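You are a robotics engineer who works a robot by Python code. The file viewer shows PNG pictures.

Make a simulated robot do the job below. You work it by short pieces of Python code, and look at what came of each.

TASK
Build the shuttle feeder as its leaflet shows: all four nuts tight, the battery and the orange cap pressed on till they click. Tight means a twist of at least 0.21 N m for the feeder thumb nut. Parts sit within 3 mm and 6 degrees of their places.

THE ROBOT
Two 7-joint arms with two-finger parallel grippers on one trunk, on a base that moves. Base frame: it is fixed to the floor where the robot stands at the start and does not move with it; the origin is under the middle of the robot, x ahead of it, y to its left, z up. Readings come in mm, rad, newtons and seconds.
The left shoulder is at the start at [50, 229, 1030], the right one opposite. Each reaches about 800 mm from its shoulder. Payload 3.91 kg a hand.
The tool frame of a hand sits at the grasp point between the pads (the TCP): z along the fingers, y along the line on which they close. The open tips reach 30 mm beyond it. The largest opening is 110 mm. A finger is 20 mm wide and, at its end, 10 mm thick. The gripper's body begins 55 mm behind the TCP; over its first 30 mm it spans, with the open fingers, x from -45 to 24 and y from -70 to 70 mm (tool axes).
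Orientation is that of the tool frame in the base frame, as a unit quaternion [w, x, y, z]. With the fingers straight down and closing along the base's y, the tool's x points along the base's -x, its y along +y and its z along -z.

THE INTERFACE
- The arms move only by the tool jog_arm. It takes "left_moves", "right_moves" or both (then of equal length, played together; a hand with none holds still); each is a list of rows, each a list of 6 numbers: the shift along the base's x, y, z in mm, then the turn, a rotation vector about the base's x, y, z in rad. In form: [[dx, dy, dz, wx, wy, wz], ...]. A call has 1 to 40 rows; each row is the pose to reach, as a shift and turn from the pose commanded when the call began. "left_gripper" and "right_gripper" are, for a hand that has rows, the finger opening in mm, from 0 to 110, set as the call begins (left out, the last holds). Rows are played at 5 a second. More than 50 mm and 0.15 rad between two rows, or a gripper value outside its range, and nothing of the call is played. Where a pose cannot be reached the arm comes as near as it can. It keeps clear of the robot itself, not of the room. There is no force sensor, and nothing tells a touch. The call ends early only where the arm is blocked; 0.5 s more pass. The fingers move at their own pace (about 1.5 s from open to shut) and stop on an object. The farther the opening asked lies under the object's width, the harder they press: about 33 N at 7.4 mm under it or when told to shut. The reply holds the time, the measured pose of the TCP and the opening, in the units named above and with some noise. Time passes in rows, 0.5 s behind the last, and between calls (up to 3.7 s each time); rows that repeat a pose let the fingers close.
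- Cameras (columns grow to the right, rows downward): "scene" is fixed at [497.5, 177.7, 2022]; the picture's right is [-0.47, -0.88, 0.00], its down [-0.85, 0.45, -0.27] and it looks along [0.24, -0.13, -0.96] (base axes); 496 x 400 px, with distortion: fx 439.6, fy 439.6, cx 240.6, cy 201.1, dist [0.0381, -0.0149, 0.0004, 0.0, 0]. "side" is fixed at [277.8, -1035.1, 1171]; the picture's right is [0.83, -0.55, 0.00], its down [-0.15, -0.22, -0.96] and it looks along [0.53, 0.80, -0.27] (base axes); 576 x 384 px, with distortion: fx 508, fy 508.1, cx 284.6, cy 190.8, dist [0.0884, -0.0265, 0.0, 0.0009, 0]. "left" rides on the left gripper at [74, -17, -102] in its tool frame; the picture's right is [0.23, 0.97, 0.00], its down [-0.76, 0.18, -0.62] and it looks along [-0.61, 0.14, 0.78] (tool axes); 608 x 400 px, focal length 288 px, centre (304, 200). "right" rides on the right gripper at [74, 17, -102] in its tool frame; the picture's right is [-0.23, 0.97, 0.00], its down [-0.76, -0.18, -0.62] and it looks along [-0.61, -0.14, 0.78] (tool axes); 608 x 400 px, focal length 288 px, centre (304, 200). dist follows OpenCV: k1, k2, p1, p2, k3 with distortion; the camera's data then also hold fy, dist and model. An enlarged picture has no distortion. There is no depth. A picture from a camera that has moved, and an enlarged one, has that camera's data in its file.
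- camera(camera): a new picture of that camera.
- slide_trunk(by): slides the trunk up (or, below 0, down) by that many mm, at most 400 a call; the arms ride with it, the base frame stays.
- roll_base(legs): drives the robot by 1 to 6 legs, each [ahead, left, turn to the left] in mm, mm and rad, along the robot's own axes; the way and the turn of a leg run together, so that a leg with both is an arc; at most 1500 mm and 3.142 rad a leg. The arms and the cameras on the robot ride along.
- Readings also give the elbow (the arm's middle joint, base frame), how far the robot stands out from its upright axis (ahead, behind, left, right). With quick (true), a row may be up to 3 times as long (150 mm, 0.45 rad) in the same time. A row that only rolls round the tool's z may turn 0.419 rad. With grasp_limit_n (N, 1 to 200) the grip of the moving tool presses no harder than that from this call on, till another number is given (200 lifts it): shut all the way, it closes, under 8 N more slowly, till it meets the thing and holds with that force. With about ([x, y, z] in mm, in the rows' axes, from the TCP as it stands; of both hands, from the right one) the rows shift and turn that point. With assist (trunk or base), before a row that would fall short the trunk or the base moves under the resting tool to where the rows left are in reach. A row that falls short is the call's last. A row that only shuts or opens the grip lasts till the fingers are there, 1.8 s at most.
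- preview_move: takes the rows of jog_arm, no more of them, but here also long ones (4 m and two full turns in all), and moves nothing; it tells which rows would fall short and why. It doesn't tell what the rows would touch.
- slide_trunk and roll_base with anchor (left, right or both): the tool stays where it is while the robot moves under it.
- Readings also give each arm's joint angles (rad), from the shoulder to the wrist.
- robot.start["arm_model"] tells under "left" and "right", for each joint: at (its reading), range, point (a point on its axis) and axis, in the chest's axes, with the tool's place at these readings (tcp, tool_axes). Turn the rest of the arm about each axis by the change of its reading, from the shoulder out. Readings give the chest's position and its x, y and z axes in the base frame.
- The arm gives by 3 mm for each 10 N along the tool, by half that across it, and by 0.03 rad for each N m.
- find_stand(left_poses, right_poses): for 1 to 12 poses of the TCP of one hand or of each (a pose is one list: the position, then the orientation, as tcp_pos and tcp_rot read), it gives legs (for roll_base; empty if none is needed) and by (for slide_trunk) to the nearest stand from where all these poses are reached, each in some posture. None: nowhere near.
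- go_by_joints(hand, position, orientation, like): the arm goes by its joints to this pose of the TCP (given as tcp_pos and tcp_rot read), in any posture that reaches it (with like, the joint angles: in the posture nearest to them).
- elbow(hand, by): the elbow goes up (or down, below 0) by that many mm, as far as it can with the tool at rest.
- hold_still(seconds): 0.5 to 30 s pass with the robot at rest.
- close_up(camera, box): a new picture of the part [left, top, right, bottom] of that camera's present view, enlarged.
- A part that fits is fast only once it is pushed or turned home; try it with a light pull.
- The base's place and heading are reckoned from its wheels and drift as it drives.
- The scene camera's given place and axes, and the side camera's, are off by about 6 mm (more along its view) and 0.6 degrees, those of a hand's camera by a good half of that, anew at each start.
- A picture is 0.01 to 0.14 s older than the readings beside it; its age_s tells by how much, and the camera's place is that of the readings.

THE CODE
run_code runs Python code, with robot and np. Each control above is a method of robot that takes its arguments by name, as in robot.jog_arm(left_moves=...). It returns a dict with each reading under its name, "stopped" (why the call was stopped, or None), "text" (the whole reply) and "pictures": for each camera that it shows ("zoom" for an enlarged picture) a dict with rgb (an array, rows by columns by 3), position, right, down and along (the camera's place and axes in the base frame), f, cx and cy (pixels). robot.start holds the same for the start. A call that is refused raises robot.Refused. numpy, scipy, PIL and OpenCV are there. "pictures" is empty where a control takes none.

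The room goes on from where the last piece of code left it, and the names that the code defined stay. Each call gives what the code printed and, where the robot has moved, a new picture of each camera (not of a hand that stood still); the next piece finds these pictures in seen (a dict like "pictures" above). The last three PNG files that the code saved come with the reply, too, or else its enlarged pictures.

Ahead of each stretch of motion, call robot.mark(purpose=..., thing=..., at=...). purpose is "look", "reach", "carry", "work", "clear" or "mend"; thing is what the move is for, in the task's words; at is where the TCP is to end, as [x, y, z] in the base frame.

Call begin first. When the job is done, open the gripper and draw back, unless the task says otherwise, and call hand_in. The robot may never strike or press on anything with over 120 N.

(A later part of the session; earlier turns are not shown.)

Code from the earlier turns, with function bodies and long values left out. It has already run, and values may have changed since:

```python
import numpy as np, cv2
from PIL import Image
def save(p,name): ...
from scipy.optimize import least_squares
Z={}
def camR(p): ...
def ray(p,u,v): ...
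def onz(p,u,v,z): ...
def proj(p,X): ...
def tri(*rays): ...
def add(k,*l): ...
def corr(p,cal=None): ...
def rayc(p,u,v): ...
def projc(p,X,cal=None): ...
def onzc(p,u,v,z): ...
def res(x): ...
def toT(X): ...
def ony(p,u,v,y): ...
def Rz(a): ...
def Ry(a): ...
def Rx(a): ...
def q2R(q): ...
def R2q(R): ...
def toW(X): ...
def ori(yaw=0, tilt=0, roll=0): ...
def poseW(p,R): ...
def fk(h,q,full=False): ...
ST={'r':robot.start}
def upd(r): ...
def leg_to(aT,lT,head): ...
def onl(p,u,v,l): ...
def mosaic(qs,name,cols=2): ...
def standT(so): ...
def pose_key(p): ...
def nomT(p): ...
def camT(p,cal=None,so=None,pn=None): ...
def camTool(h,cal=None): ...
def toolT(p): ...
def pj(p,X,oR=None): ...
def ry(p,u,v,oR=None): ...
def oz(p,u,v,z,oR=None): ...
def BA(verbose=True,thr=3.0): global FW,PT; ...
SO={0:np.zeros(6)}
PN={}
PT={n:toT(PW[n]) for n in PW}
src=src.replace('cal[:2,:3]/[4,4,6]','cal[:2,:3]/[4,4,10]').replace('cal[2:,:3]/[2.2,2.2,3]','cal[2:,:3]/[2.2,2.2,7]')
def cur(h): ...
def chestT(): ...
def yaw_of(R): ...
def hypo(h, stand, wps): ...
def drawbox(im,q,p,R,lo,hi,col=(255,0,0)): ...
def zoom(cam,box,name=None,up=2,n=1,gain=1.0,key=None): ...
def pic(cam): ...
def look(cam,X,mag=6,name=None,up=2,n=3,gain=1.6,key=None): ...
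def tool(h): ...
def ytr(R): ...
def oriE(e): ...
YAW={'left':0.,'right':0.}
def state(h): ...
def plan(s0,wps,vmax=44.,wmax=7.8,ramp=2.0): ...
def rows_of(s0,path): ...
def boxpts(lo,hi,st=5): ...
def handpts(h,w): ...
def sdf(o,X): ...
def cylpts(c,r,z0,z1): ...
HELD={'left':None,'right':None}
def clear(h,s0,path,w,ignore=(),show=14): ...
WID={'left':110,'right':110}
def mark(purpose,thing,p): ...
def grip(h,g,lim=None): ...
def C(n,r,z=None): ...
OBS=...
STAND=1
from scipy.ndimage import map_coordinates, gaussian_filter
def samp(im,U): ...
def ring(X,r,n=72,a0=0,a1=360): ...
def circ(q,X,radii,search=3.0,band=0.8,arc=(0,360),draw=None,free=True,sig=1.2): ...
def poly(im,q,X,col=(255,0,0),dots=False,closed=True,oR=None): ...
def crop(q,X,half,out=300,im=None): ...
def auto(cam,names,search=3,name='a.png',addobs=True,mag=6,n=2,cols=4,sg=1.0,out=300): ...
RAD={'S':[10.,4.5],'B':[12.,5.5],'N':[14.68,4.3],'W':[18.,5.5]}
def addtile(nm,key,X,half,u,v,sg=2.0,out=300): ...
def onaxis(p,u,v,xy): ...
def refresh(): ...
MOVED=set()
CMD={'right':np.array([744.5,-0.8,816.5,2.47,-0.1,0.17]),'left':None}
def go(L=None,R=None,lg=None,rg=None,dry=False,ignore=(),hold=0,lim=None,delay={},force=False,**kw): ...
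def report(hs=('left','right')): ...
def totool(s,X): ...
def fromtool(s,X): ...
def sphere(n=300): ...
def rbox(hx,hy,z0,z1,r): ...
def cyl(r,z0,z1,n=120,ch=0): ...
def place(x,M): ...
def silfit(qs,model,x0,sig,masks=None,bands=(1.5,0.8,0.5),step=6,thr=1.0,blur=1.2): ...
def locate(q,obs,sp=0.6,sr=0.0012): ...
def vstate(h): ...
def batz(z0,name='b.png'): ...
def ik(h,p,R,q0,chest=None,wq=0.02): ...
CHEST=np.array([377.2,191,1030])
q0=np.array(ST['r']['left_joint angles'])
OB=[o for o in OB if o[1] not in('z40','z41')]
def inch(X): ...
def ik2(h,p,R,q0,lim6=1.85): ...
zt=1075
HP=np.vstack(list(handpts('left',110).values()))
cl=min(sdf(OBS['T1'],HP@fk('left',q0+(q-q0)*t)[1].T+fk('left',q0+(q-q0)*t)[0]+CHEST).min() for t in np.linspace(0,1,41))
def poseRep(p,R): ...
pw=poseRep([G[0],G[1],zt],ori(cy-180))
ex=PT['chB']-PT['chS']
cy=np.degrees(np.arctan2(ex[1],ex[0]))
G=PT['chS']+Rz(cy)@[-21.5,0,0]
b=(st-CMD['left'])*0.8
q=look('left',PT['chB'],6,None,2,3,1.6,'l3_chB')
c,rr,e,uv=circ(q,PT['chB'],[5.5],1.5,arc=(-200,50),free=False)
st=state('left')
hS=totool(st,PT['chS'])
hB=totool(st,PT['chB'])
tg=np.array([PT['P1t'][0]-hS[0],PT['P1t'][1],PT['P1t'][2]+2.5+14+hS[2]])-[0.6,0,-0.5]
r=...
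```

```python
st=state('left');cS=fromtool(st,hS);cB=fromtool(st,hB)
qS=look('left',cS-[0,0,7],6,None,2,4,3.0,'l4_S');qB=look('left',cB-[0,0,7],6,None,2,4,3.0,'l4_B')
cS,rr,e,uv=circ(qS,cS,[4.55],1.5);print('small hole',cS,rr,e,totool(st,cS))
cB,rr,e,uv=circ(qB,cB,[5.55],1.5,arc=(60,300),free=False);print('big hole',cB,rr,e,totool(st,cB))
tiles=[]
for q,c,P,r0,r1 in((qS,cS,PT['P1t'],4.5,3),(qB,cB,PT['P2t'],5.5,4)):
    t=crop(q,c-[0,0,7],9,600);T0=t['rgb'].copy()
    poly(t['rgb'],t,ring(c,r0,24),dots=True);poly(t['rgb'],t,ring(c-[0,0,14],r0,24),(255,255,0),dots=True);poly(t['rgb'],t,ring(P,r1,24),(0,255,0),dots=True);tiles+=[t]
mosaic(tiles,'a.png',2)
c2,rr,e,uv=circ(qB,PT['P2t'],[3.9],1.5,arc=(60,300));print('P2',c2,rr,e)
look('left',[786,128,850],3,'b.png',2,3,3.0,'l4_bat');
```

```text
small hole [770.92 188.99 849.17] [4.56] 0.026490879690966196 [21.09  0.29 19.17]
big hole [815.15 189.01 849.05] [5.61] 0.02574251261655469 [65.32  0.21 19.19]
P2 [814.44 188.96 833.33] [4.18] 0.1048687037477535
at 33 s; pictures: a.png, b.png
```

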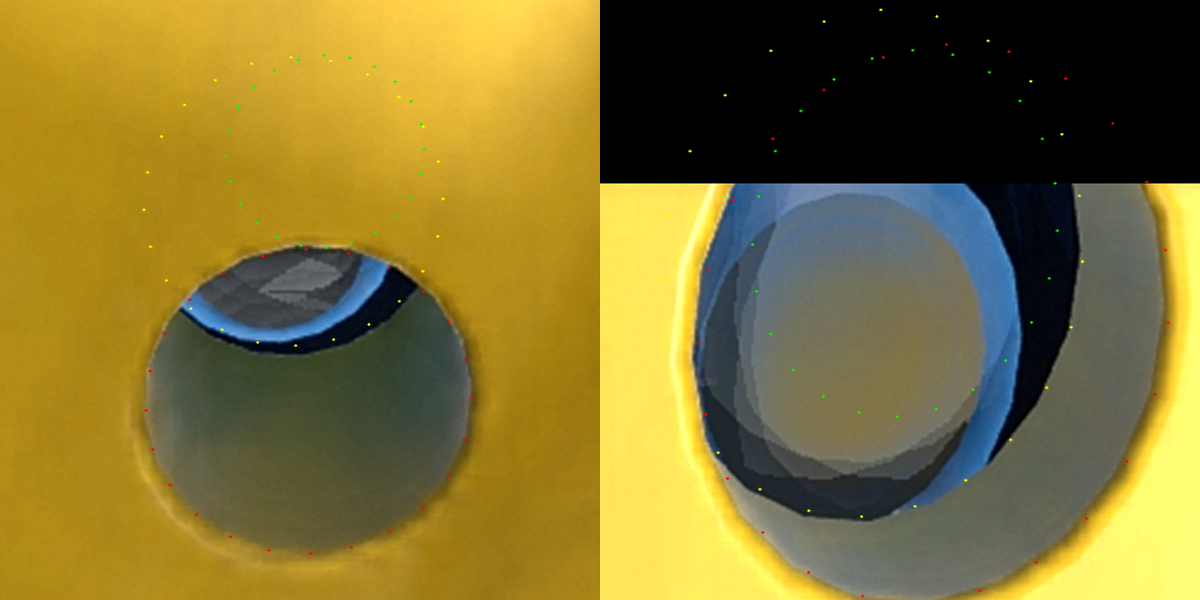

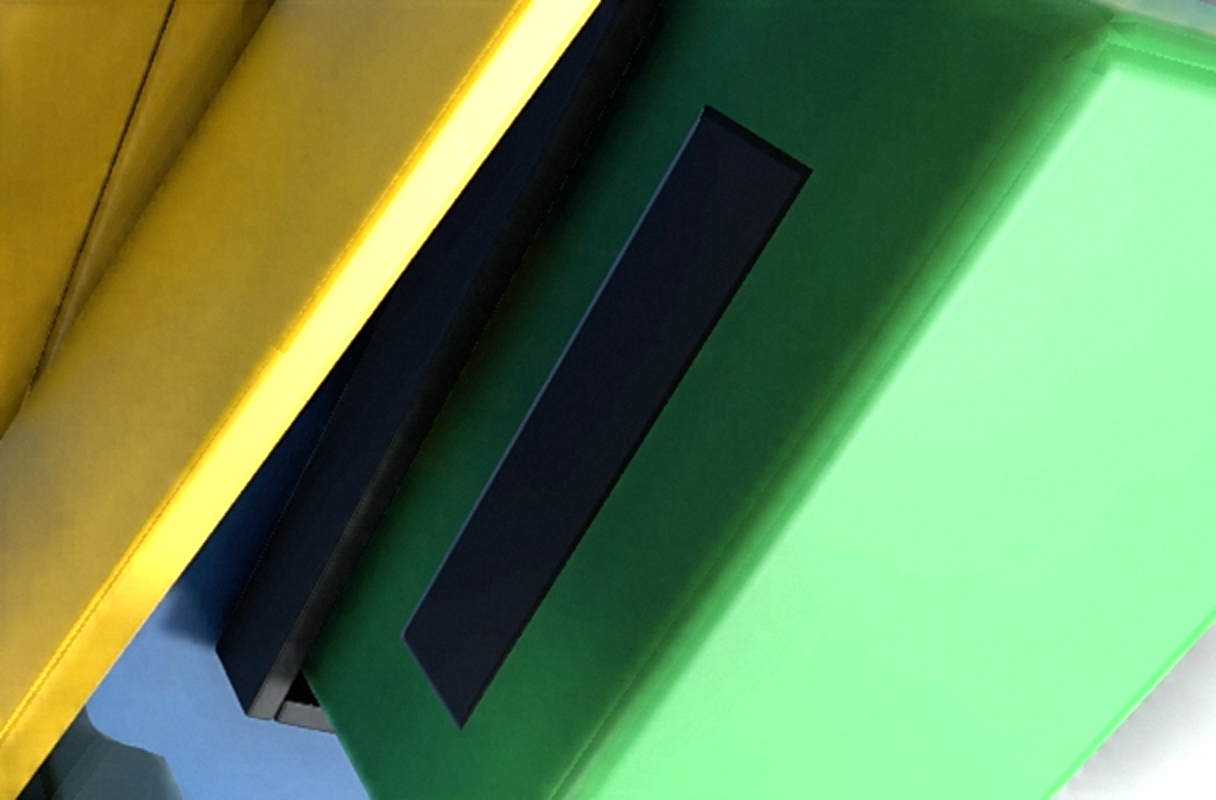

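```python
tS=crop(qS,cS-[0,0,7],9,600);tB=crop(qB,cB-[0,0,7],9,600)
def fitpts(t,pts,z,r=None):
    P=np.array([oz(t,u,v,z) for u,v in pts])
    s=least_squares(lambda x:np.hypot(P[:,0]-x[0],P[:,1]-x[1])-(x[2] if r is None else r),np.r_[P[:,:2].mean(0),4]);return s.x,np.round(s.fun,2)
print('P2 disc',fitpts(tB,[(255,194),(190,212),(140,262),(104,360),(125,430),(230,506),(310,490),(366,425),(386,345),(372,262),(325,212)],PT['P2t'][2]))
print('P1 disc',fitpts(tS,[(191,293),(215,317),(262,330),(305,321),(340,295),(362,256)],PT['P1t'][2],3.0))
print('P1 disc',fitpts(tS,[(191,293),(215,317),(262,330),(305,321),(340,295),(362,256)],PT['P1t'][2]))
print('holder corner',oz(Z['l4_bat'],251,717,PT['HcFL'][2]),PT['HcFL'])
q=Z['si_ch4']
for uv,y in (((908,244),188-37.5),((820,152),188+37.5)): 
    o,d=ry(q,*uv);print('wall end',o+d*(y-o[1])/d[1])
t=crop(qB,cB+[-1.5,0.7,-7],7,900);Image.fromarray(t['rgb']).save('a.png');Z['tmp']=t
```

```text
P2 disc (array([813.14, 188.81,   3.64]), array([-0.11, -0.04, -0.  ,  0.2 , -0.03, -0.16,  0.02,  0.04,  0.04,  0.09, -0.04]))
P1 disc (array([768.94, 189.25,   4.  ]), array([-0.06,  0.03,  0.03, -0.  , -0.03,  0.  ]))
P1 disc (array([768.88, 189.22,   2.95]), array([-0.03,  0.04,  0.02, -0.02, -0.03,  0.03]))
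holder corner [744.38 132.01 833.09] [747.48 131.77 833.09]
wall end [845.94 150.5  878.62]
wall end [846.32 225.5  877.39]
at 33 s; pictures: a.png
```

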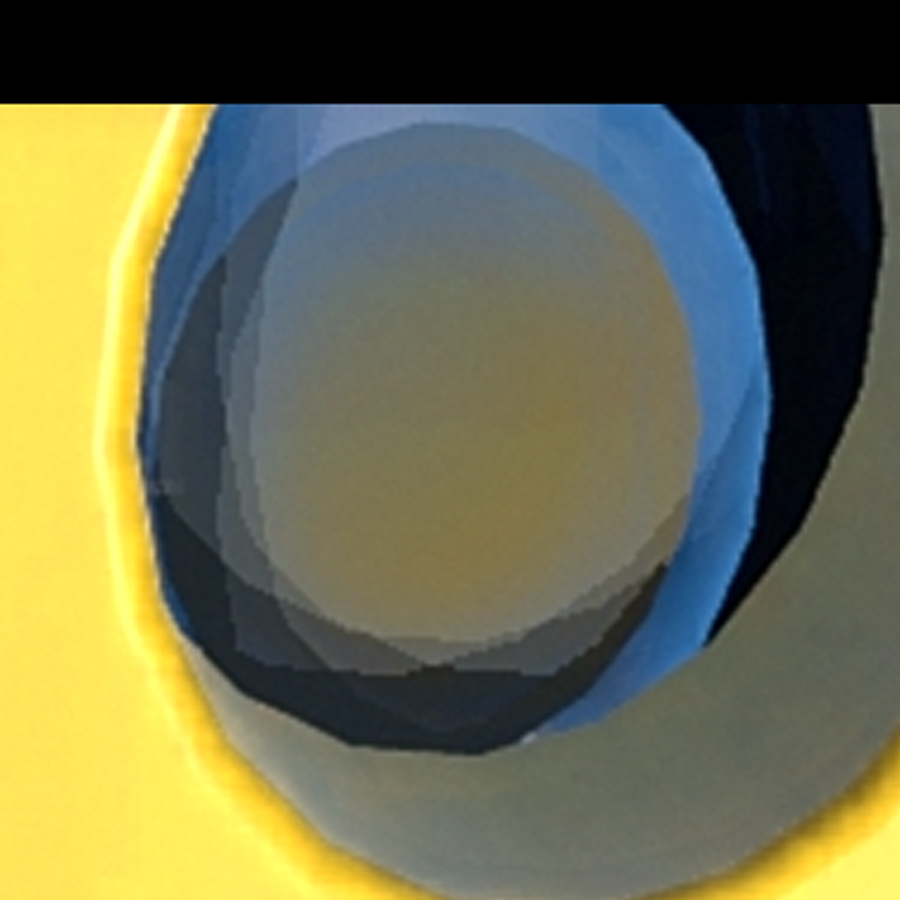

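```python
print('P2 disc',fitpts(Z['tmp'],[(440,122),(300,172),(215,265),(156,400),(160,520),(530,735),(640,620),(700,430),(655,240),(530,137)],PT['P2t'][2]))
r1=auto('right',['S2','S3','S4','B1','B2'],search=4,name=None,addobs=False);print(state('right'),pose_key(pic('right')) in PN)
q=look('side',[780,188,860],6,'a.png',2,2,1.8)
p,R=tool('left');im=q['rgb'].copy();drawbox(im,q,p,R,(-10,19.7,2),(10,29.7,30),(255,255,0));Image.fromarray(im).save('a.png')
r=ST['r']
for h in ('left','right'):
    P,Rt=fk(h,r[h+'_joint angles']); print(h,np.array(r['chest axes']).T@P+r['chest position']-r[h+'_tcp_pos'])
```

```text
P2 disc (array([812.92, 188.88,   3.77]), array([-0.01, -0.01, -0.03,  0.06, -0.03,  0.02, -0.04,  0.  ,  0.04, -0.01]))
right S2 z42 d [0.11 0.32] r [9.99 4.58] e 0.010
right S3 z43 d [0.08 0.23] r [10.    4.58] e 0.011
right S4 z44 d [0.02 0.12] r [9.98 4.57] e 0.008
right B1 z45 d [0.05 0.23] r [11.99  5.55] e 0.012
right B2 z46 d [-0.05  0.15] r [11.97  5.54] e 0.015
[976.69  25.67 890.05   0.07  -0.2    0.08] False
left [ 1.14 -0.85 -1.07]
right [ 0.09 -1.21 -0.82]
at 33 s; pictures: a.png
```

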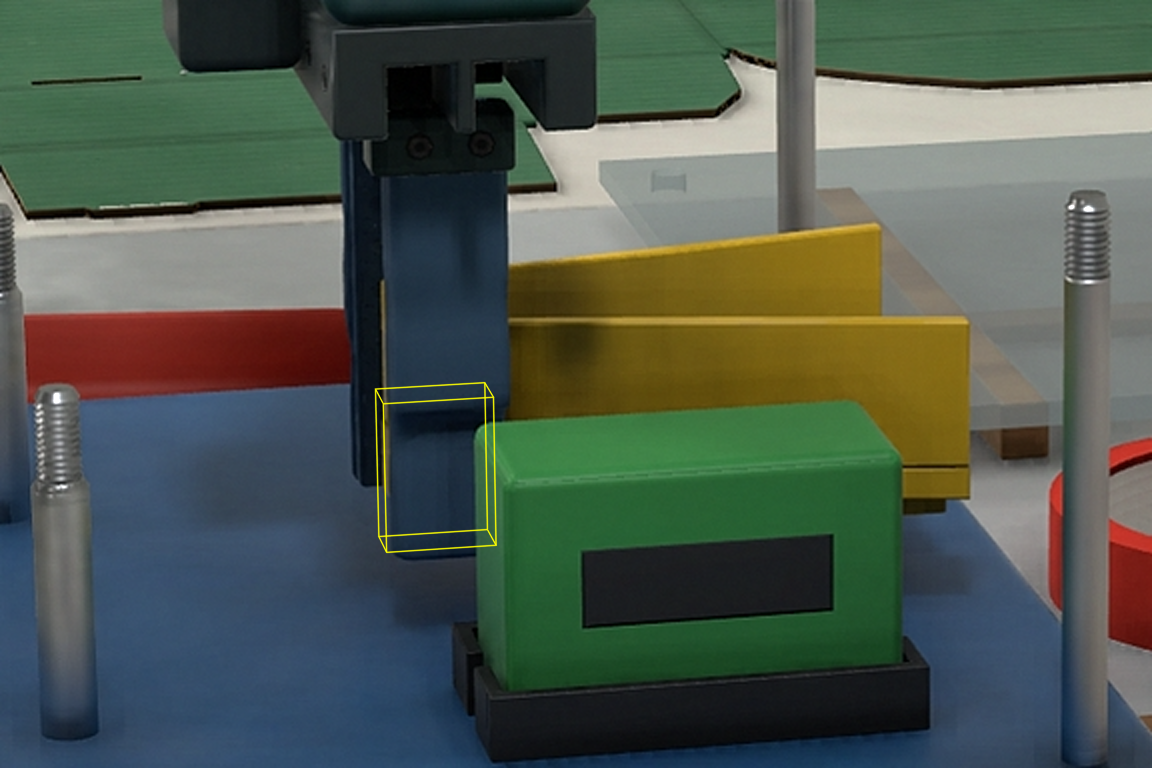

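```python
def rel(h,steps):
    return np.array([CMD[h]+np.r_[s,[0]*(6-len(s))] for s in steps],float)
mark('carry','chute',CMD['left'][:3]+[-2.1,0.4,-14])
r=go(L=rel('left',[(-2.1,0.4,-0.3,-0.48),(-2.1,0.4,-1,-0.48),(-2.1,0.4,-3,-0.48),(-2.1,0.4,-5.5,-0.48)]),ignore=['P1','P2'])
st=state('left');cS=fromtool(st,hS);cB=fromtool(st,hB)
qS=look('left',cS-[0,0,7],6,None,2,3,3.0,'l5_S');qB=look('left',cB-[0,0,7],6,None,2,3,3.0,'l5_B')
tS=crop(qS,cS-[0,0,7],9,600);tB=crop(qB,cB-[0,0,7],9,600);mosaic([tS,tB],'a.png')
q=look('side',[780,188,860],6,'b.png',2,2,1.8)
```

```text
left 4 rows; near: {'finger/base': (13.2, 4.0), 'held/base': (10.0, 4.0)}
left at [ 748.95  188.62  863.73 -180.53    0.14    0.08] err [ 0.88  0.04 -0.08 -0.05  0.14  0.08] tcp err [0.82 0.09 0.2 ] w 39.4 q [ 1.88  0.26 -1.81  1.85  1.82 -1.34 -1.62] elbow [ 722.  483. 1117.]
t 34.1 stopped None chest [ 382.54  190.99 1028.9 ]
at 34 s; pictures: scene, left, side, a.png, b.png
```

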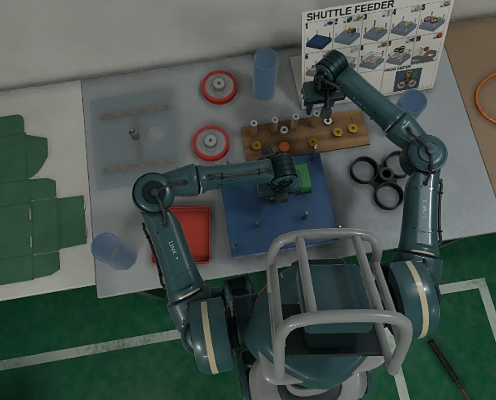

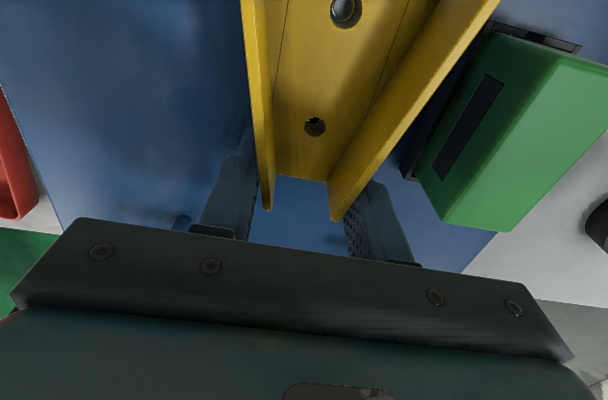

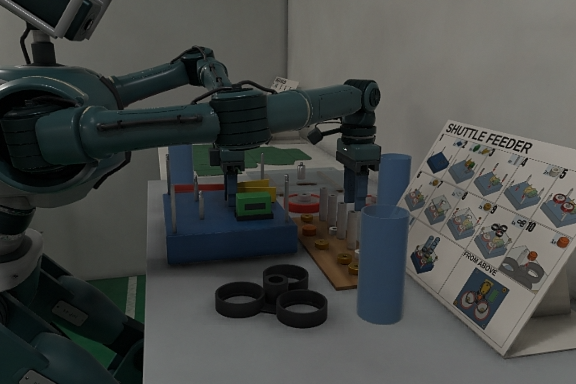

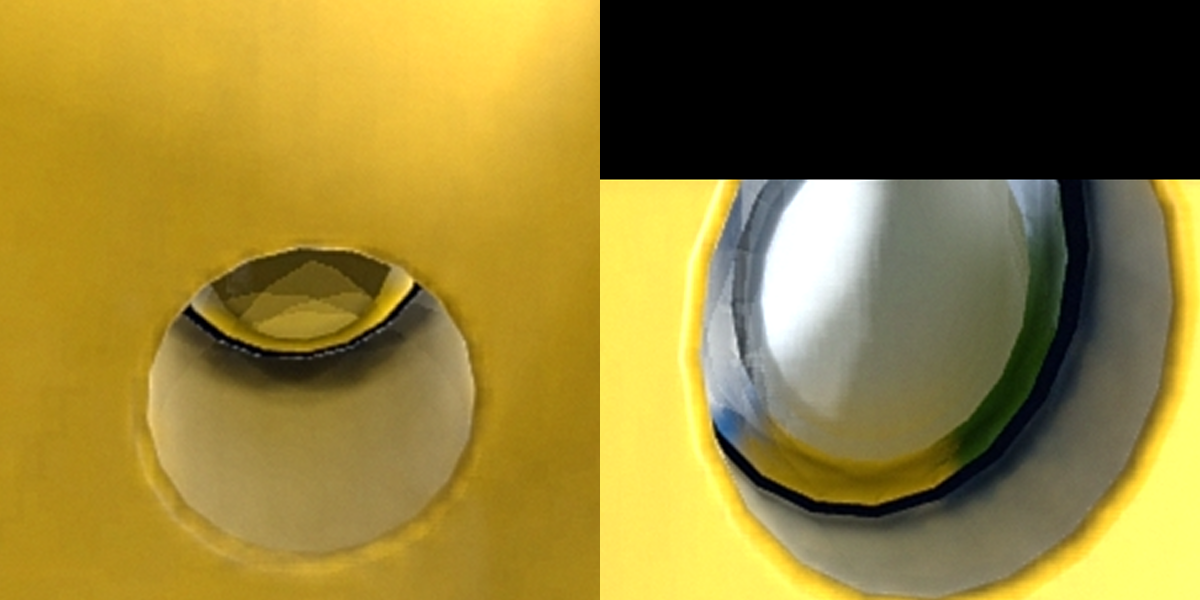

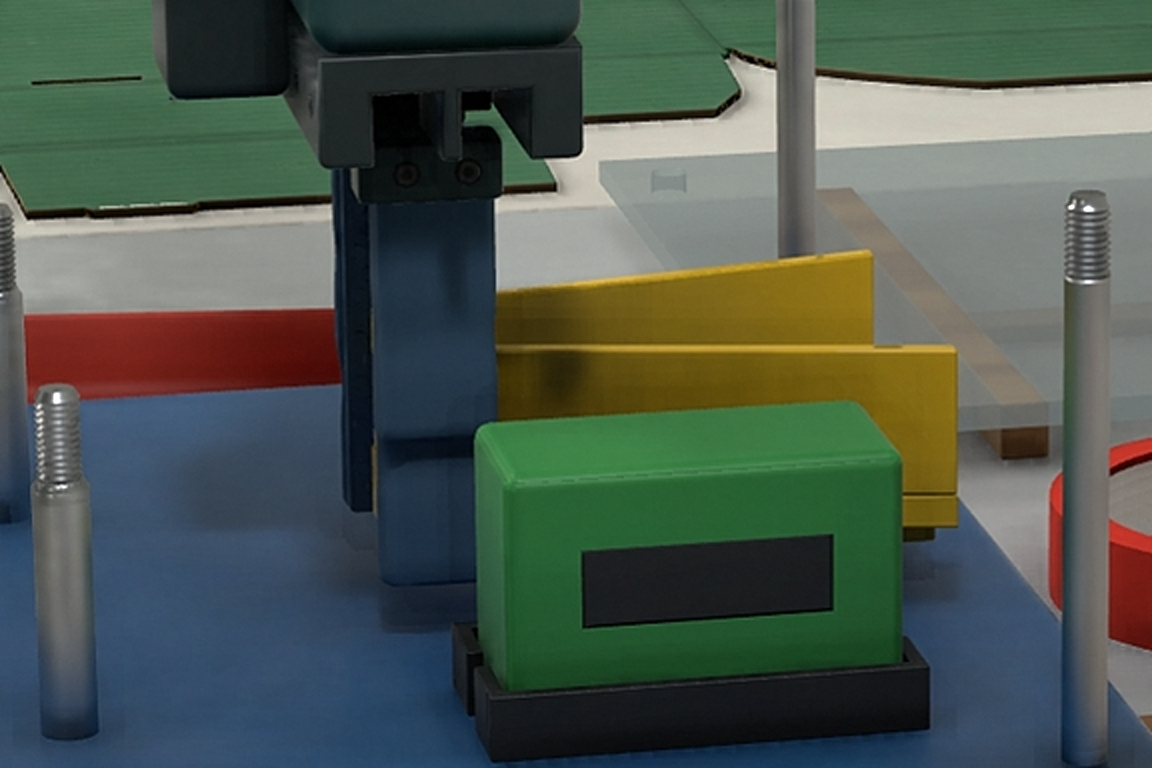

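```python
mark('carry','chute',CMD['left'][:3]+[0,0,-10])
r=go(L=rel('left',[(0,0,-4),(0,0,-8),(0,0,-10)]),ignore=['P1','P2','base'])
q=look('side',[780,188,860],6,'b.png',2,2,1.8)
for uv,y in ():pass
assert abs(state('left')[2]-CMD['left'][2])<2
HELD['left']=None
OBS['chute']=('b',768,188.2,24,24,862.7,0);OBS['chute2']=('b',818,188.2,26,38,862.7,0);OBS['chute']=('b',754,188.2,10,20,862.7,0);OBS['chute1']=('b',780,188.2,14,27,862.7,0)
mark('clear','chute',[977,213,890])
WID['left']=48
c=CMD['left']
r=go(L=[([c[0],c[1],945],-180.5,dict(r=40)),([900,205,965],-180,dict(r=40)),([976,212.8,930],-180,dict(r=25)),([976,212.8,890],-180)],lg=48,delay={'left':2})
look('scene',[790,170,840],6,'a.png',2,2,1.6);
```

```text
left 3 rows; near: {}
left at [ 749.84  189.25  853.91 -180.5     0.05    0.08] err [ 1.77  0.67  0.1  -0.02  0.05  0.08] tcp err [0.54 0.31 1.3 ] w 39.4 q [ 1.86  0.26 -1.83  1.86  1.8  -1.32 -1.61] elbow [ 726.  484. 1113.]
t 35.0 stopped None chest [ 382.45  190.96 1028.9 ]
left 12 rows; near: {'finger/base': (3.2, 0.0), 'finger/chute': (3.6, 3.8), 'finger/chute1': (7.7, 3.8)}
left at [ 976.32  212.84  887.74 -180.12   -0.07   -0.07] err [ 0.32  0.04 -2.26 -0.12 -0.07 -0.07] tcp err [ 0.51 -1.18 -1.07] w 48.4 q [ 1.73 -0.04 -1.77  0.66  1.83 -1.57 -2.45] elbow [ 737.  391. 1075.]
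t 38.0 stopped None chest [ 382.42  191.05 1029.  ]
at 38 s; pictures: scene, left, side, b.png, a.png
```

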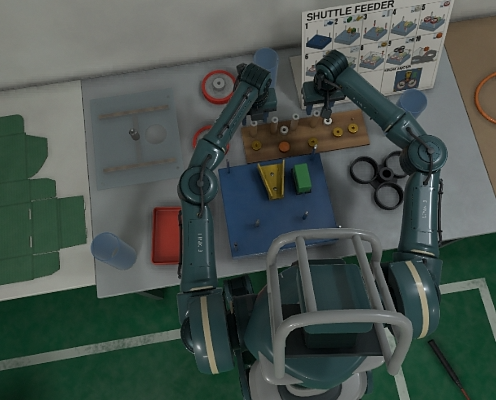

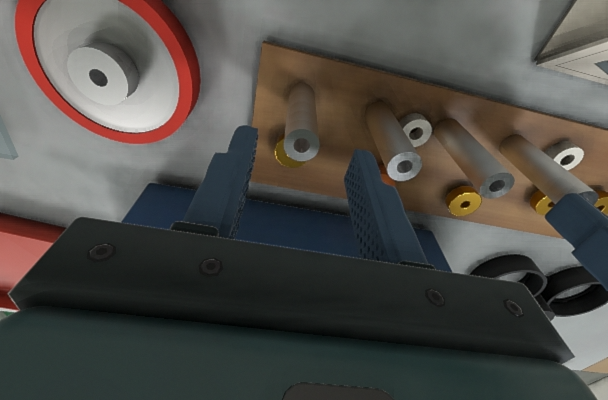

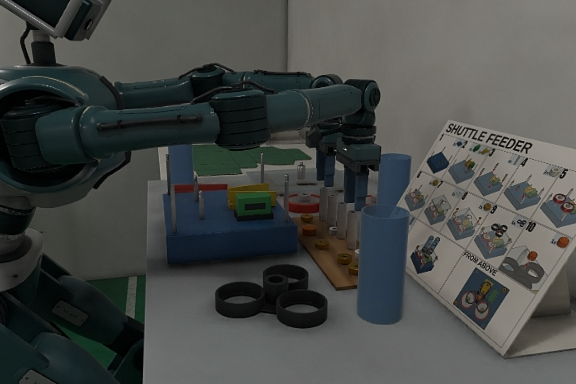

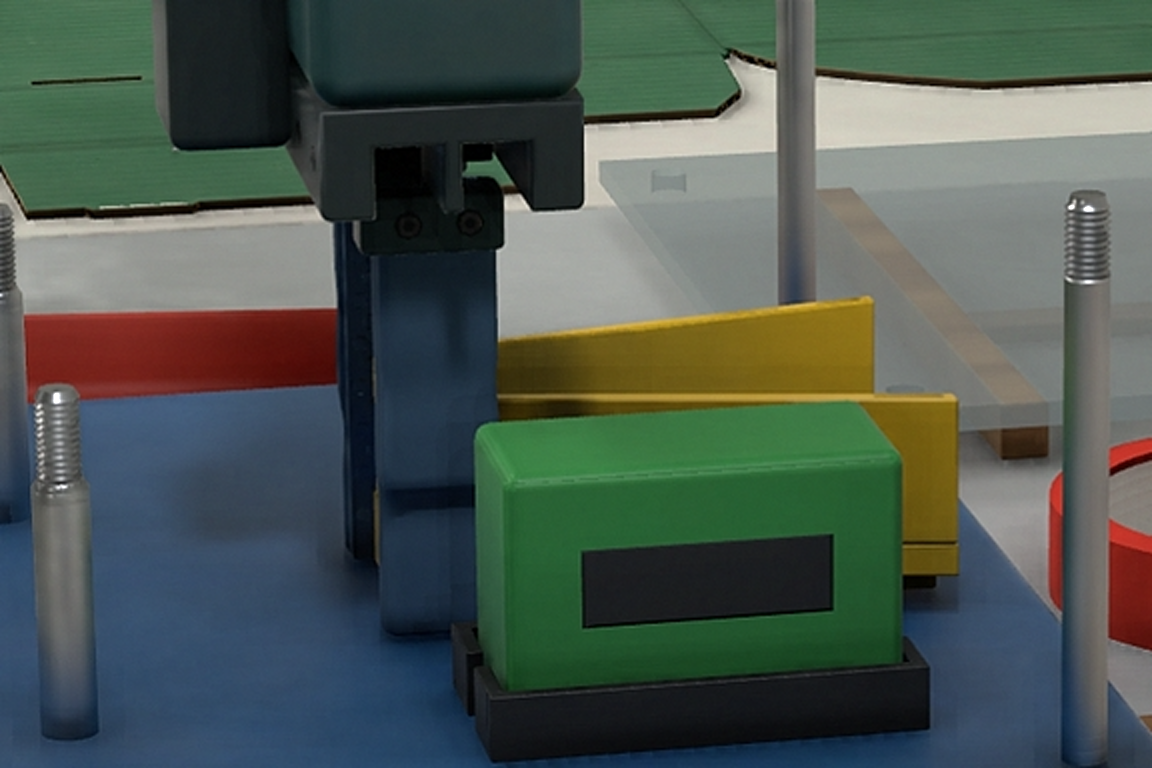

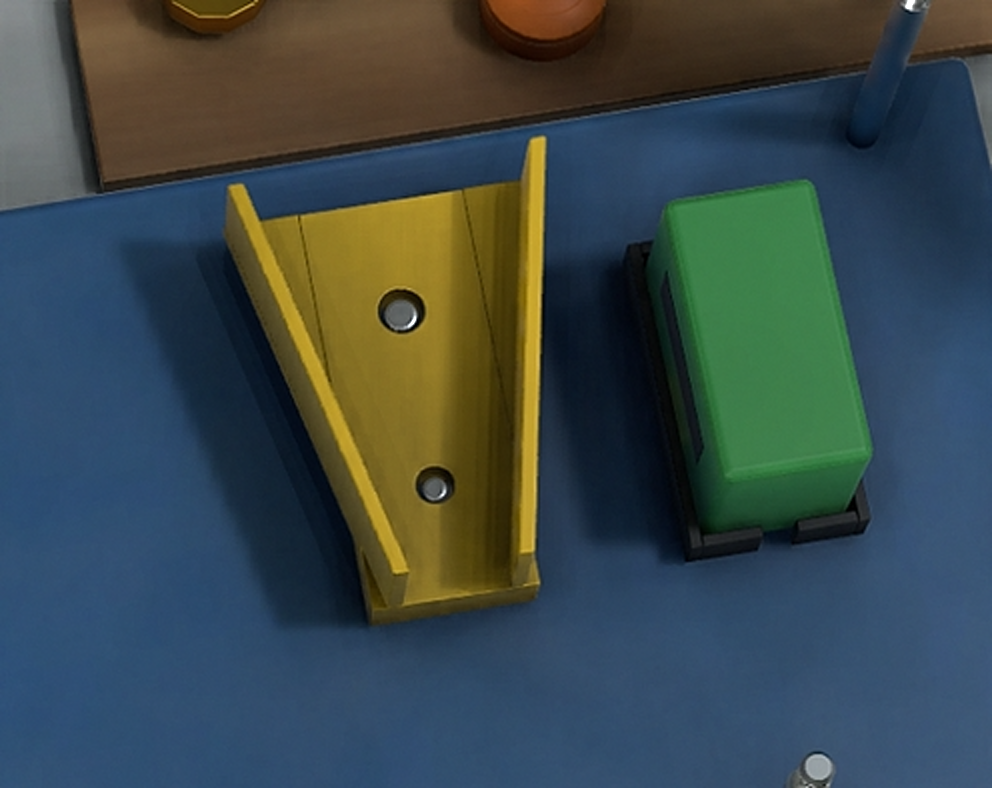

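```python
RAD['S']=[10.,4.55];RAD['B']=[12.,5.55]
r1=auto('left',['S1','S2','S3','B1','B2','W1'],search=4,name='a.png',sg=1.5,cols=3)
r2=auto('right',['S2','S3','S4','B1','B2'],search=2,name=None,sg=1.5)
PNS=np.array([.9,.9,.7,.002,.002,.002])
s=BA();refresh()
def dist(a,b): return round(float(np.linalg.norm((PT[a]-PT[b])[:2])),2)
print(dist('FLt','FRt'),dist('BLt','BRt'),dist('ALt','ARt'),dist('S1','S4'),dist('P1t','P2t'),dist('FLt','BRt'))
for n in ['FLt','FRt','BLt','BRt','ALt','ARt','FLb','S1','S2','S3','S4','B1','B2','N1','W1']: print(n,PT[n])
for h in ('left','right'): print(h,state(h),state(h)-CMD[h],PN[pose_key(pic(h))])
```

```text
left S1 z47 d [-1.1   0.84] r [9.83 4.5 ] e 0.011
left S2 z48 d [-1.05  1.82] r [9.81 4.48] e 0.014
left S3 z49 d [-1.02  3.01] r [9.77 4.48] e 0.012
left B1 z50 d [-1.01  2.26] r [11.81  5.47] e 0.016
left B2 z51 d [-1.03  4.57] r [11.76  5.44] e 0.016
left W1 z52 d [-0.96 -0.04] r [17.82  5.51] e 0.012
right S2 z53 d [0.09 0.3 ] r [9.98 4.57] e 0.011
right S3 z54 d [0.07 0.22] r [9.99 4.57] e 0.012
right S4 z55 d [0.03 0.14] r [9.99 4.57] e 0.007
right B1 z56 d [0.05 0.23] r [11.99  5.55] e 0.013
right B2 z57 d [-0.04  0.17] r [11.98  5.54] e 0.012
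scene [-1.75 -2.07  8.22] [-0.01 -0.67  0.36]
side [ 0.19  4.38 -1.73] [-0.29 -0.34 -0.48]
left [-0.12 -0.52  2.28] [-0.22  0.11  0.26]
right [ 0.47 -0.69  9.95] [ 0.22 -0.1   0.03]
stand 0 [-5.15 -0.16  0.04] [ 0.    0.   -0.06]
stand 1 [-4.88 -0.19 -0.02] [ 0.01 -0.   -0.05]
pose noise rms [0.64 0.4  0.64] [0.05 0.02 0.04] fw 9.616511614869182 rms 0.49135373428615914
  bad ('HcFR', 'si_hold') [-1.35  4.68]
267.93 240.09 132.1 186.12 44.04 340.06
FLt [621.43 322.95 921.53]
FRt [621.32  55.02 917.49]
BLt [847.53 308.74 917.42]
BRt [847.22  68.65 921.64]
ALt [679.5  254.95 883.36]
ARt [679.29 122.86 883.46]
FLb [621.4  323.04 821.98]
S1 [976.77 213.45 845.56]
S2 [976.53 151.43 845.58]
S3 [976.32  89.37 845.57]
S4 [976.1   27.33 845.55]
B1 [971.78 118.82 777.53]
B2 [977.96 -18.67 777.51]
N1 [934.69 211.67 780.58]
W1 [968.2  346.6  793.48]
left [ 978.88  212.91  889.7  -180.09   -0.03    0.06] [ 2.88  0.11 -0.3  -0.09 -0.03  0.06] [ 1.86 -0.23  1.82 -0.    0.    0.  ]
right [977.24  26.23 889.79   0.09  -0.18   0.05] [ 0.24  0.23 -0.21  0.09 -0.18  0.05] [-0.14  0.08 -0.41 -0.   -0.    0.  ]
at 38 s; pictures: a.png
```

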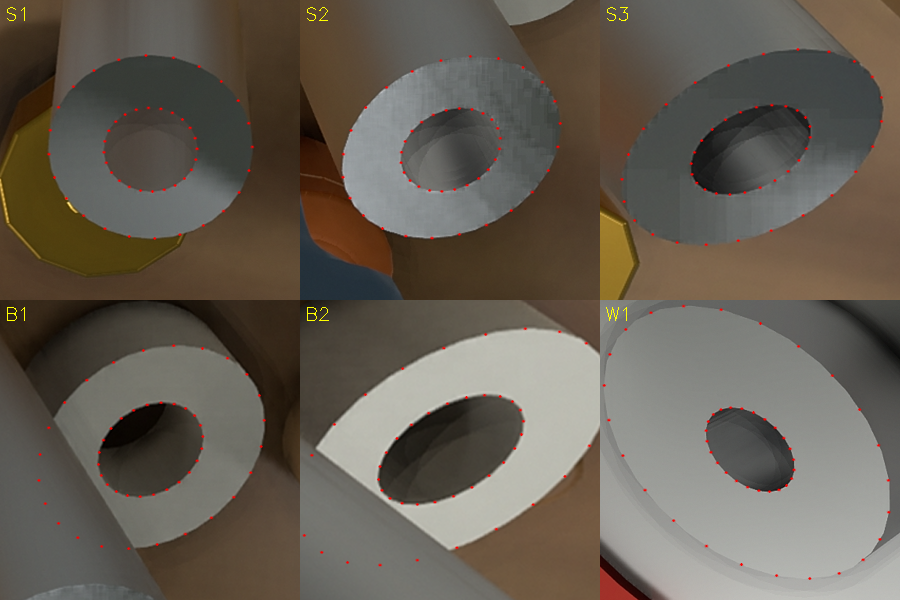

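```python
BC=np.array([734.38,188.84,0]);RB=Rz(-0.06)
IDEAL={'FLt':(-113,134,921.55),'FRt':(-113,-134,917.5),'BLt':(113,120,917.5),'BRt':(113,-120,921.55),'ALt':(-55,66,883.45),'ARt':(-55,-66,883.45)}
ANCH={k:BC+RB@np.array(v) for k,v in IDEAL.items()}
src=src.replace("        return np.concatenate(r)","        for k,v in ANCH.items(): r.append((X[ix[k]]-v)/0.08)\n        return np.concatenate(r)")
keep={k:globals()[k] for k in ['CN']}; exec(src); s=BA(False); refresh()
ZB=822.0; ZT=758.3
OBS['table']=('b',915,150,350,1500,ZT,0);OBS['base']=('b',734.4,188.8,129,149,ZB,0);OBS['board']=('b',945,58,60,190,765.5,0)
for h in ('left','right'): CMD[h]=state(h)
print(CMD)
mark('reach','spacer',PT['S4']+[0,0,5])
r=go(L=[(PT['S1']+[0,0,5],-180,dict(v=20))],R=[(PT['S4']+[0,0,5],0,dict(v=20))])
def intool(h,nm,radii,X=None,name=None,**kw):
    """a circle's centre in the tool frame, its depth taken from its known size"""
    X=PT[nm] if X is None else X; q=look(h,X,6,None,2,2,1.4); st=state(h)
    c,rr,e,uv=circ(q,X,radii,kw.pop('search',3),**kw); o=camT(q)[0]; k=radii[0]/rr[0]; c2=o+(c-o)*k
    t=crop(q,c,radii[0]*1.6,400); [poly(t['rgb'],t,ring(c,x,24),dots=True) for x in rr]
    print(h,nm,'tool',totool(st,c2),'rr',rr,'e %.3f'%e); return totool(st,c2),t
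a,t1=intool('left','S1',RAD['S']);b,t2=intool('right','S4',RAD['S']);mosaic([t1,t2],'a.png')
assert np.abs(a[:2]).max()<2 and np.abs(b[:2]).max()<2
```

```text
{'right': array([977.22,  26.27, 889.77,   0.08,  -0.18,   0.05]), 'left': array([ 978.85,  212.92,  889.68, -180.1 ,   -0.03,    0.05])}
left 3 rows; near: {'finger/S1': (13.2, 1.2), 'finger/S2': (12.9, 3.0)}
right 3 rows; near: {'finger/S3': (13.9, 3.0), 'finger/S4': (11.9, 1.2)}
left at [ 975.04  214.11  850.01 -179.92   -0.24    0.05] err [-1.71  0.64 -0.56  0.08 -0.24  0.05] tcp err [-1.61  0.6   1.23] w 48.4 q [ 1.68 -0.02 -1.82  0.72  1.83 -1.49 -2.43] elbow [ 742.  396. 1062.]
right at [976.72  26.73 851.13   0.15   0.26  -0.18] err [ 0.66 -0.65  0.59  0.15  0.26 -0.18] tcp err [ 1.11 -0.19 -1.4 ] w 45.5 q [ 1.63  0.38 -1.66  1.02 -1.5   1.54 -2.5 ] elbow [ 727. -133. 1044.]
t 39.1 stopped None chest [ 382.58  190.89 1031.3 ]
left S1 tool [-0.53  0.34  5.46] rr [9.9  4.55] e 0.011
right S4 tool [-0.02 -0.51  4.47] rr [10.12  4.63] e 0.011
at 39 s; pictures: scene, right, left, side, a.png
```

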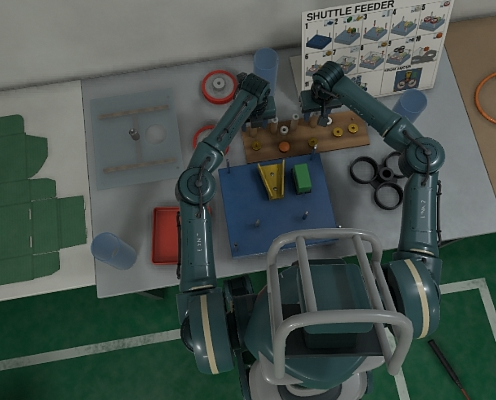

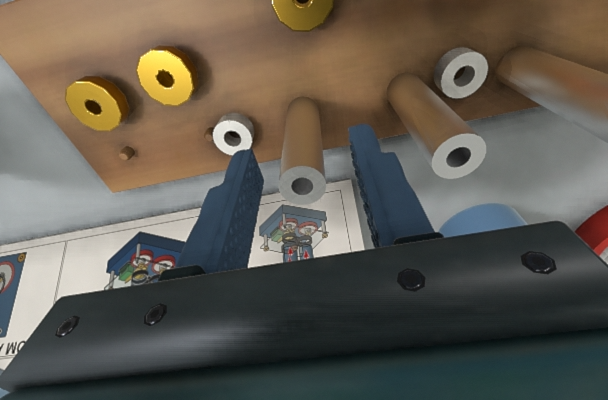

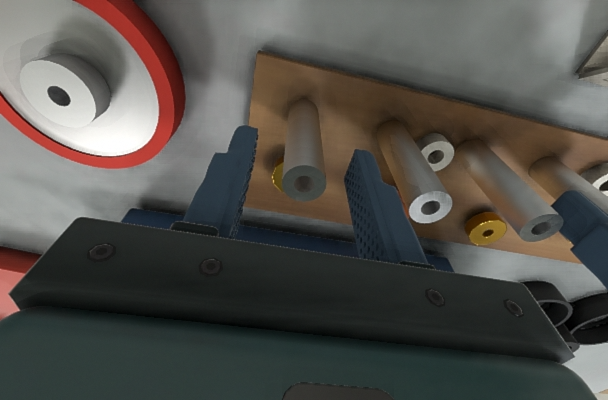

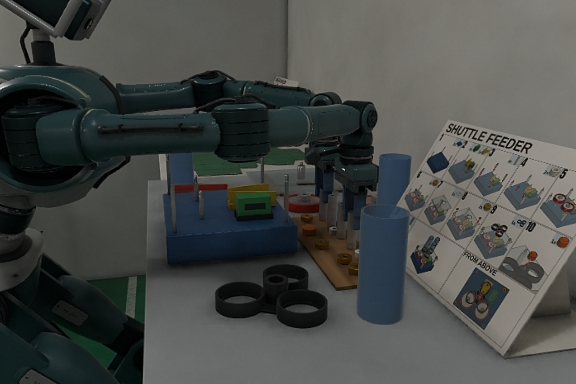

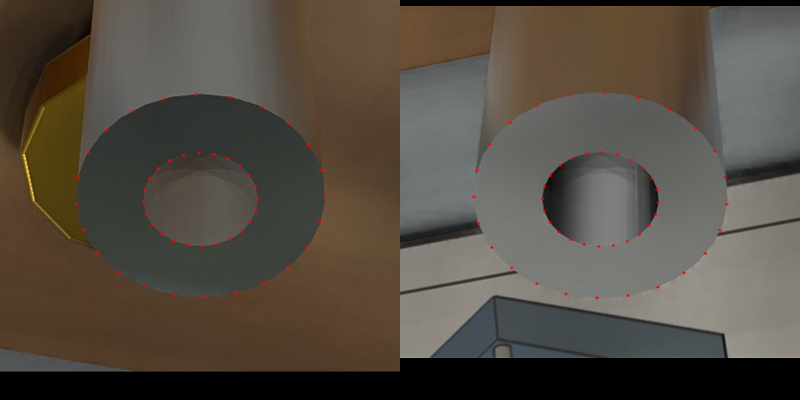

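```python
def grip2(lg,rg,lim=None):
    a=dict(left_moves=[[0.]*6],right_moves=[[0.]*6],left_gripper=float(lg),right_gripper=float(rg))
    if lim: a['grasp_limit_n']=lim
    r=upd(robot.jog_arm(**a))
    for h in WID: WID[h]=r[h+'_width']
    print(WID,r['time'],r['stopped'])
mark('carry','spacer',PT['BRt']+[0,0,89])
grip2(0,0)
SP=cylpts([0,0],10,5,85.3);HELD['left']=SP;HELD['right']=SP;del OBS['S1'],OBS['S4'];MOVED|={'S1','S4'}
l=CMD['left'];c=CMD['right'];BL=PT['BLt'];BR=PT['BRt']
r=go(L=[([l[0],l[1],890],-180,dict(r=18,v=25)),([890,277,1022],-180,dict(r=30)),([BL[0],BL[1],1022],-180,dict(r=12)),(BL+[0,0,89.5],-180,dict(v=12))],
     R=[([c[0],c[1],890],0,dict(r=18,v=25)),([890,55,1026],0,dict(r=30)),([BR[0],BR[1],1026],0,dict(r=12)),(BR+[0,0,89],0,dict(v=12))],ignore=['board'])
ts=[]
for h,P in (('left',BL),('right',BR)):
    ts+=[crop(look(h,P+[0,0,-8],4,None,2,2,1.7),P+[0,0,-8],40,500),crop(look('side',P,6,None,2,2,1.9),P+[0,0,5],40,500)]
mosaic(ts,'a.png')
```

```text
{'left': 19.0, 'right': 19.5} 39.8 None
left 10 rows; near: {'held/table': (7.0, 0.0), 'held/BL': (7.3, 10.0)}
right 9 rows; near: {'held/table': (6.9, 0.0), 'held/BR': (7.0, 9.0)}
left at [ 846.42  309.46 1007.11 -180.01   -0.17    0.03] err [-1.09  0.74  0.13 -0.01 -0.17  0.03] tcp err [-0.4  -0.47 -0.77] w 19.0 q [ 2.04  0.51 -1.7   1.55  1.98 -1.68 -2.11] elbow [ 682.  554. 1154.]
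right at [ 847.42   68.79 1010.2     0.05    0.17   -0.1 ] err [ 0.18  0.08 -0.37  0.05  0.17 -0.1 ] tcp err [ 1.17  0.13 -0.13] w 19.5 q [ 1.97  0.53 -1.58  1.54 -1.23  1.76 -2.09] elbow [ 689. -177. 1138.]
t 42.2 stopped None chest [ 382.48  191.49 1029.2 ]
at 42 s; pictures: scene, right, left, side, a.png
```

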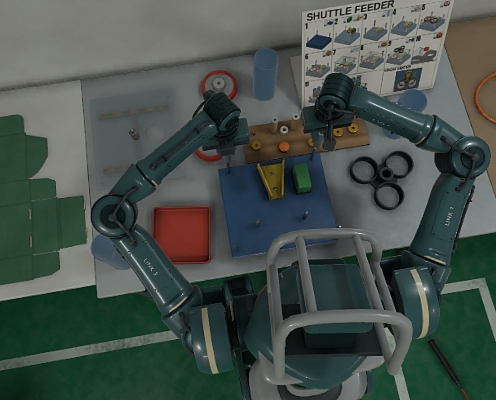

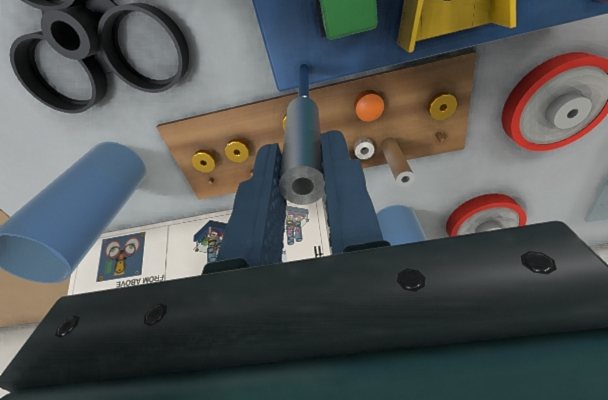

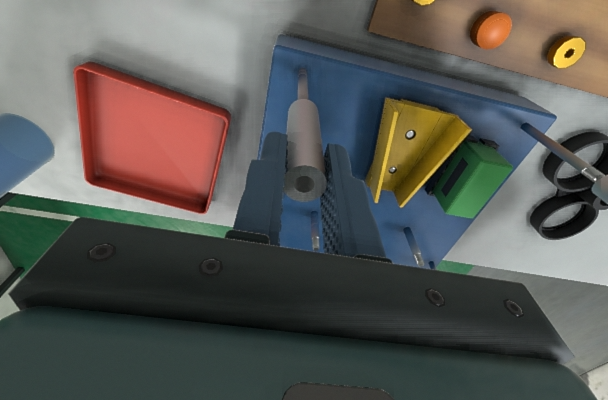

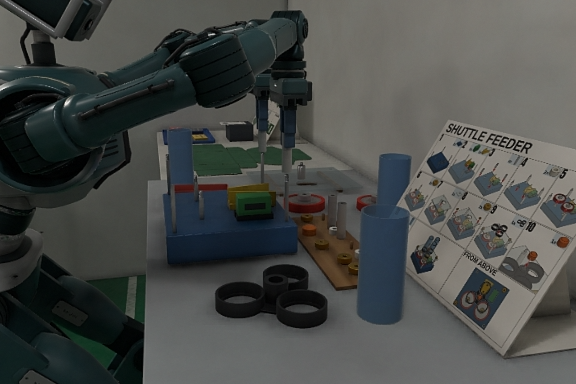

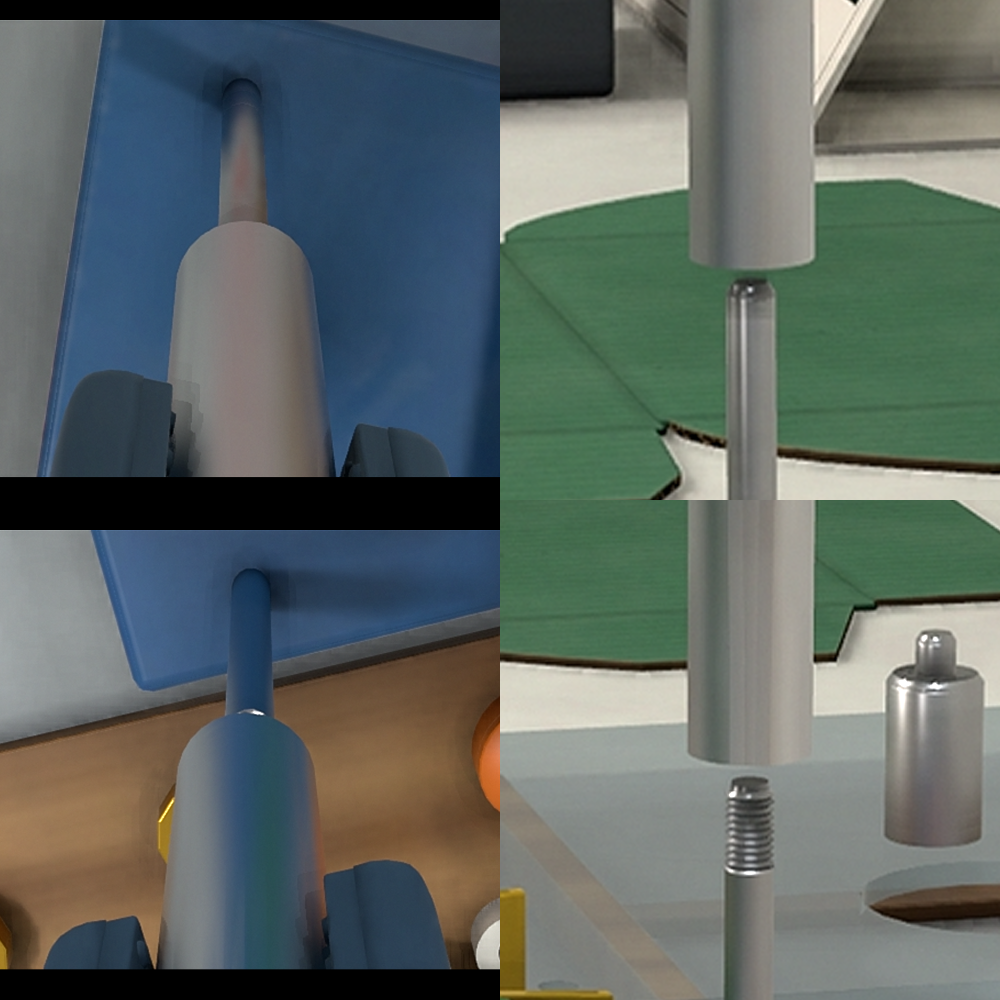

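```python
src6='''
def rect(q,X,z0,z1,half,res=0.06):
    oR=camT(q); v=np.array(X[:2])-oR[0][:2]; D=np.linalg.norm(v); v=v/D; n=np.array([v[1],-v[0]])
    s=np.arange(-half,half+1e-6,res); z=np.arange(z1,z0,-res*2)
    P=np.concatenate([np.broadcast_to(np.array(X[:2])+s[:,None]*n,(len(z),len(s),2)),np.broadcast_to(z[:,None,None],(len(z),len(s),1))],2)
    U=pj(q,P,oR).astype(np.float32); H,W=q['rgb'].shape[:2]
    im=cv2.remap(q['rgb'],U[...,0],U[...,1],cv2.INTER_CUBIC).astype(np.float32); ok=(U[...,0]>2)&(U[...,0]<W-3)&(U[...,1]>2)&(U[...,1]<H-3)
    return im,s,z,n,D,ok
def axisfit(R,r,za,zb,zref,search=3.0,slope=True):
    im,s,z,n,D,ok=R; res=s[1]-s[0]; rows=np.where((z>=za)&(z<=zb)&ok.all(1))[0]
    if len(rows)<5: rows=np.where((z>=za)&(z<=zb)&ok[:,len(s)//2])[0]
    g=np.linalg.norm(np.gradient(gaussian_filter(im,(4,1.2,0)),axis=1),axis=-1); re=r/np.sqrt(1-(r/D)**2); G=np.sqrt(g[rows]); dz=z[rows]-z[rows].mean(); best=(-1,)
    ii=np.arange(len(rows))
    for k in (np.arange(-0.04,0.0401,0.004) if slope else [0]):
        for c in np.arange(-search,search,res):
            for rr in (re*0.985,re,re*1.015):
                a=np.clip(np.round((c+k*dz-rr-s[0])/res).astype(int),0,len(s)-1); b=np.clip(np.round((c+k*dz+rr-s[0])/res).astype(int),0,len(s)-1)
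                sc=np.sqrt(G[ii,a].mean()*G[ii,b].mean())
                if sc>best[0]: best=(sc,c,k,rr)
    _,c,k,rr=best; E=[]; w=int(0.35/res)
    for j,row in enumerate(rows[::3]):
        for sg in (-1,1):
            i0=int(round((c+k*(z[row]-z[rows].mean())+sg*rr-s[0])/res)); seg=g[row,i0-w:i0+w+1]
            if len(seg)<2*w+1: continue
            m=seg.argmax()
            if 0<m<len(seg)-1:
                den=seg[m-1]-2*seg[m]+seg[m+1]; E.append((z[row],sg,s[i0-w+m]+res*0.5*(seg[m-1]-seg[m+1])/(den-1e-9),seg[m]))
    E=np.array(E); wt=np.minimum(1,E[:,3]/np.median(E[:,3]))
    f=lambda x: np.r_[wt*(x[0]+x[1]*(E[:,0]-zref)+E[:,1]*x[2]-E[:,2]),x[1]*(1 if slope else 1e3)]
    o=least_squares(f,[c,0,rr],loss='cauchy',f_scale=0.05); return o.x[0],np.degrees(o.x[1]),o.x[2]/re*r,float(np.median(np.abs(o.fun))),E
def align(h,post,part,cams=('hand','side'),mag={'hand':4.5},name='a.png',search=3.0,pics=None):
    """post=(X tip, r, depth range below tip per camera), part=(r, height range above tip per camera)"""
    X,rp,rngp=post; rq,rngq=part; A=[];b=[];sl=[];tiles=[]
    for cam in cams:
        cn=h if cam=='hand' else cam; zp=[X[2]+d for d in rngp[cam]]; zq=[X[2]+d for d in rngq[cam]]; z0=min(zp+zq)-3; z1=max(zp+zq)+3
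        q=look(cn,[X[0],X[1],(z0+z1)/2],mag.get(cam,6),None,2,3,1.5); R=rect(q,X,z0,z1,max(rq,rp)+search+2)
        a=axisfit(R,rp,*zp,X[2],search); c=axisfit(R,rq,*zq,X[2],search)
        print(' ',cam,'n',R[3],'post s %.2f lean %.2f r %.2f e %.3f'%a[:4],'| part s %.2f lean %.2f r %.2f e %.3f'%c[:4])
        A.append(R[3]); b.append(c[0]-a[0]); sl.append(c[1]-a[1])
        im=np.clip(R[0]*1.2,0,255).astype(np.uint8).copy()
        for E in (a[4],c[4]):
            for e in E[::5]: cv2.circle(im,(int(round((e[2]-R[1][0])/(R[1][1]-R[1][0]))),int(round((R[2][0]-e[0])/(R[2][0]-R[2][1])))),2,(255,0,0),-1)
        tiles.append(cv2.resize(im,(300,700),interpolation=cv2.INTER_AREA))
    d=np.linalg.lstsq(np.array(A),np.array(b),rcond=None)[0]; ln=np.linalg.lstsq(np.array(A),np.array(sl),rcond=None)[0]
    print(h,'part minus post',d,'lean of part (deg toward +a,+l going up)',ln); return d,ln,tiles
'''
exec(src6)
def sp_align(h,nm,cams=('hand','side')):
    return align(h,(PT[nm],4.0,{'hand':(-90,-32),'side':(-45,-17 if nm in('FLt','BRt') else -5),'scene':(-80,-30)}),(10.0,{'hand':(6,45),'side':(8,45),'scene':(8,30)}),cams)
dL,lL,t1=sp_align('left','BLt');dR,lR,t2=sp_align('right','BRt');mosaic(t1+t2,'a.png',4)
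```

```text
hand n [-0.24  0.97] post s 1.11 lean 0.06 r 3.94 e 0.033 | part s 0.92 lean -0.12 r 9.84 e 0.007
  side n [ 0.98 -0.2 ] post s -0.10 lean -0.25 r 3.98 e 0.041 | part s 0.30 lean -0.13 r 9.98 e 0.017
left part minus post [ 0.39 -0.1 ] lean of part (deg toward +a,+l going up) [ 0.09 -0.15]
  hand n [-0.24 -0.97] post s 0.16 lean 0.00 r 3.93 e 0.026 | part s 0.64 lean -0.39 r 9.98 e 0.008
  side n [ 0.97 -0.25] post s -0.02 lean -0.12 r 4.01 e 0.010 | part s -0.02 lean -0.19 r 10.01 e 0.010
right part minus post [-0.11 -0.46] lean of part (deg toward +a,+l going up) [0.03 0.39]
at 42 s; pictures: a.png
```

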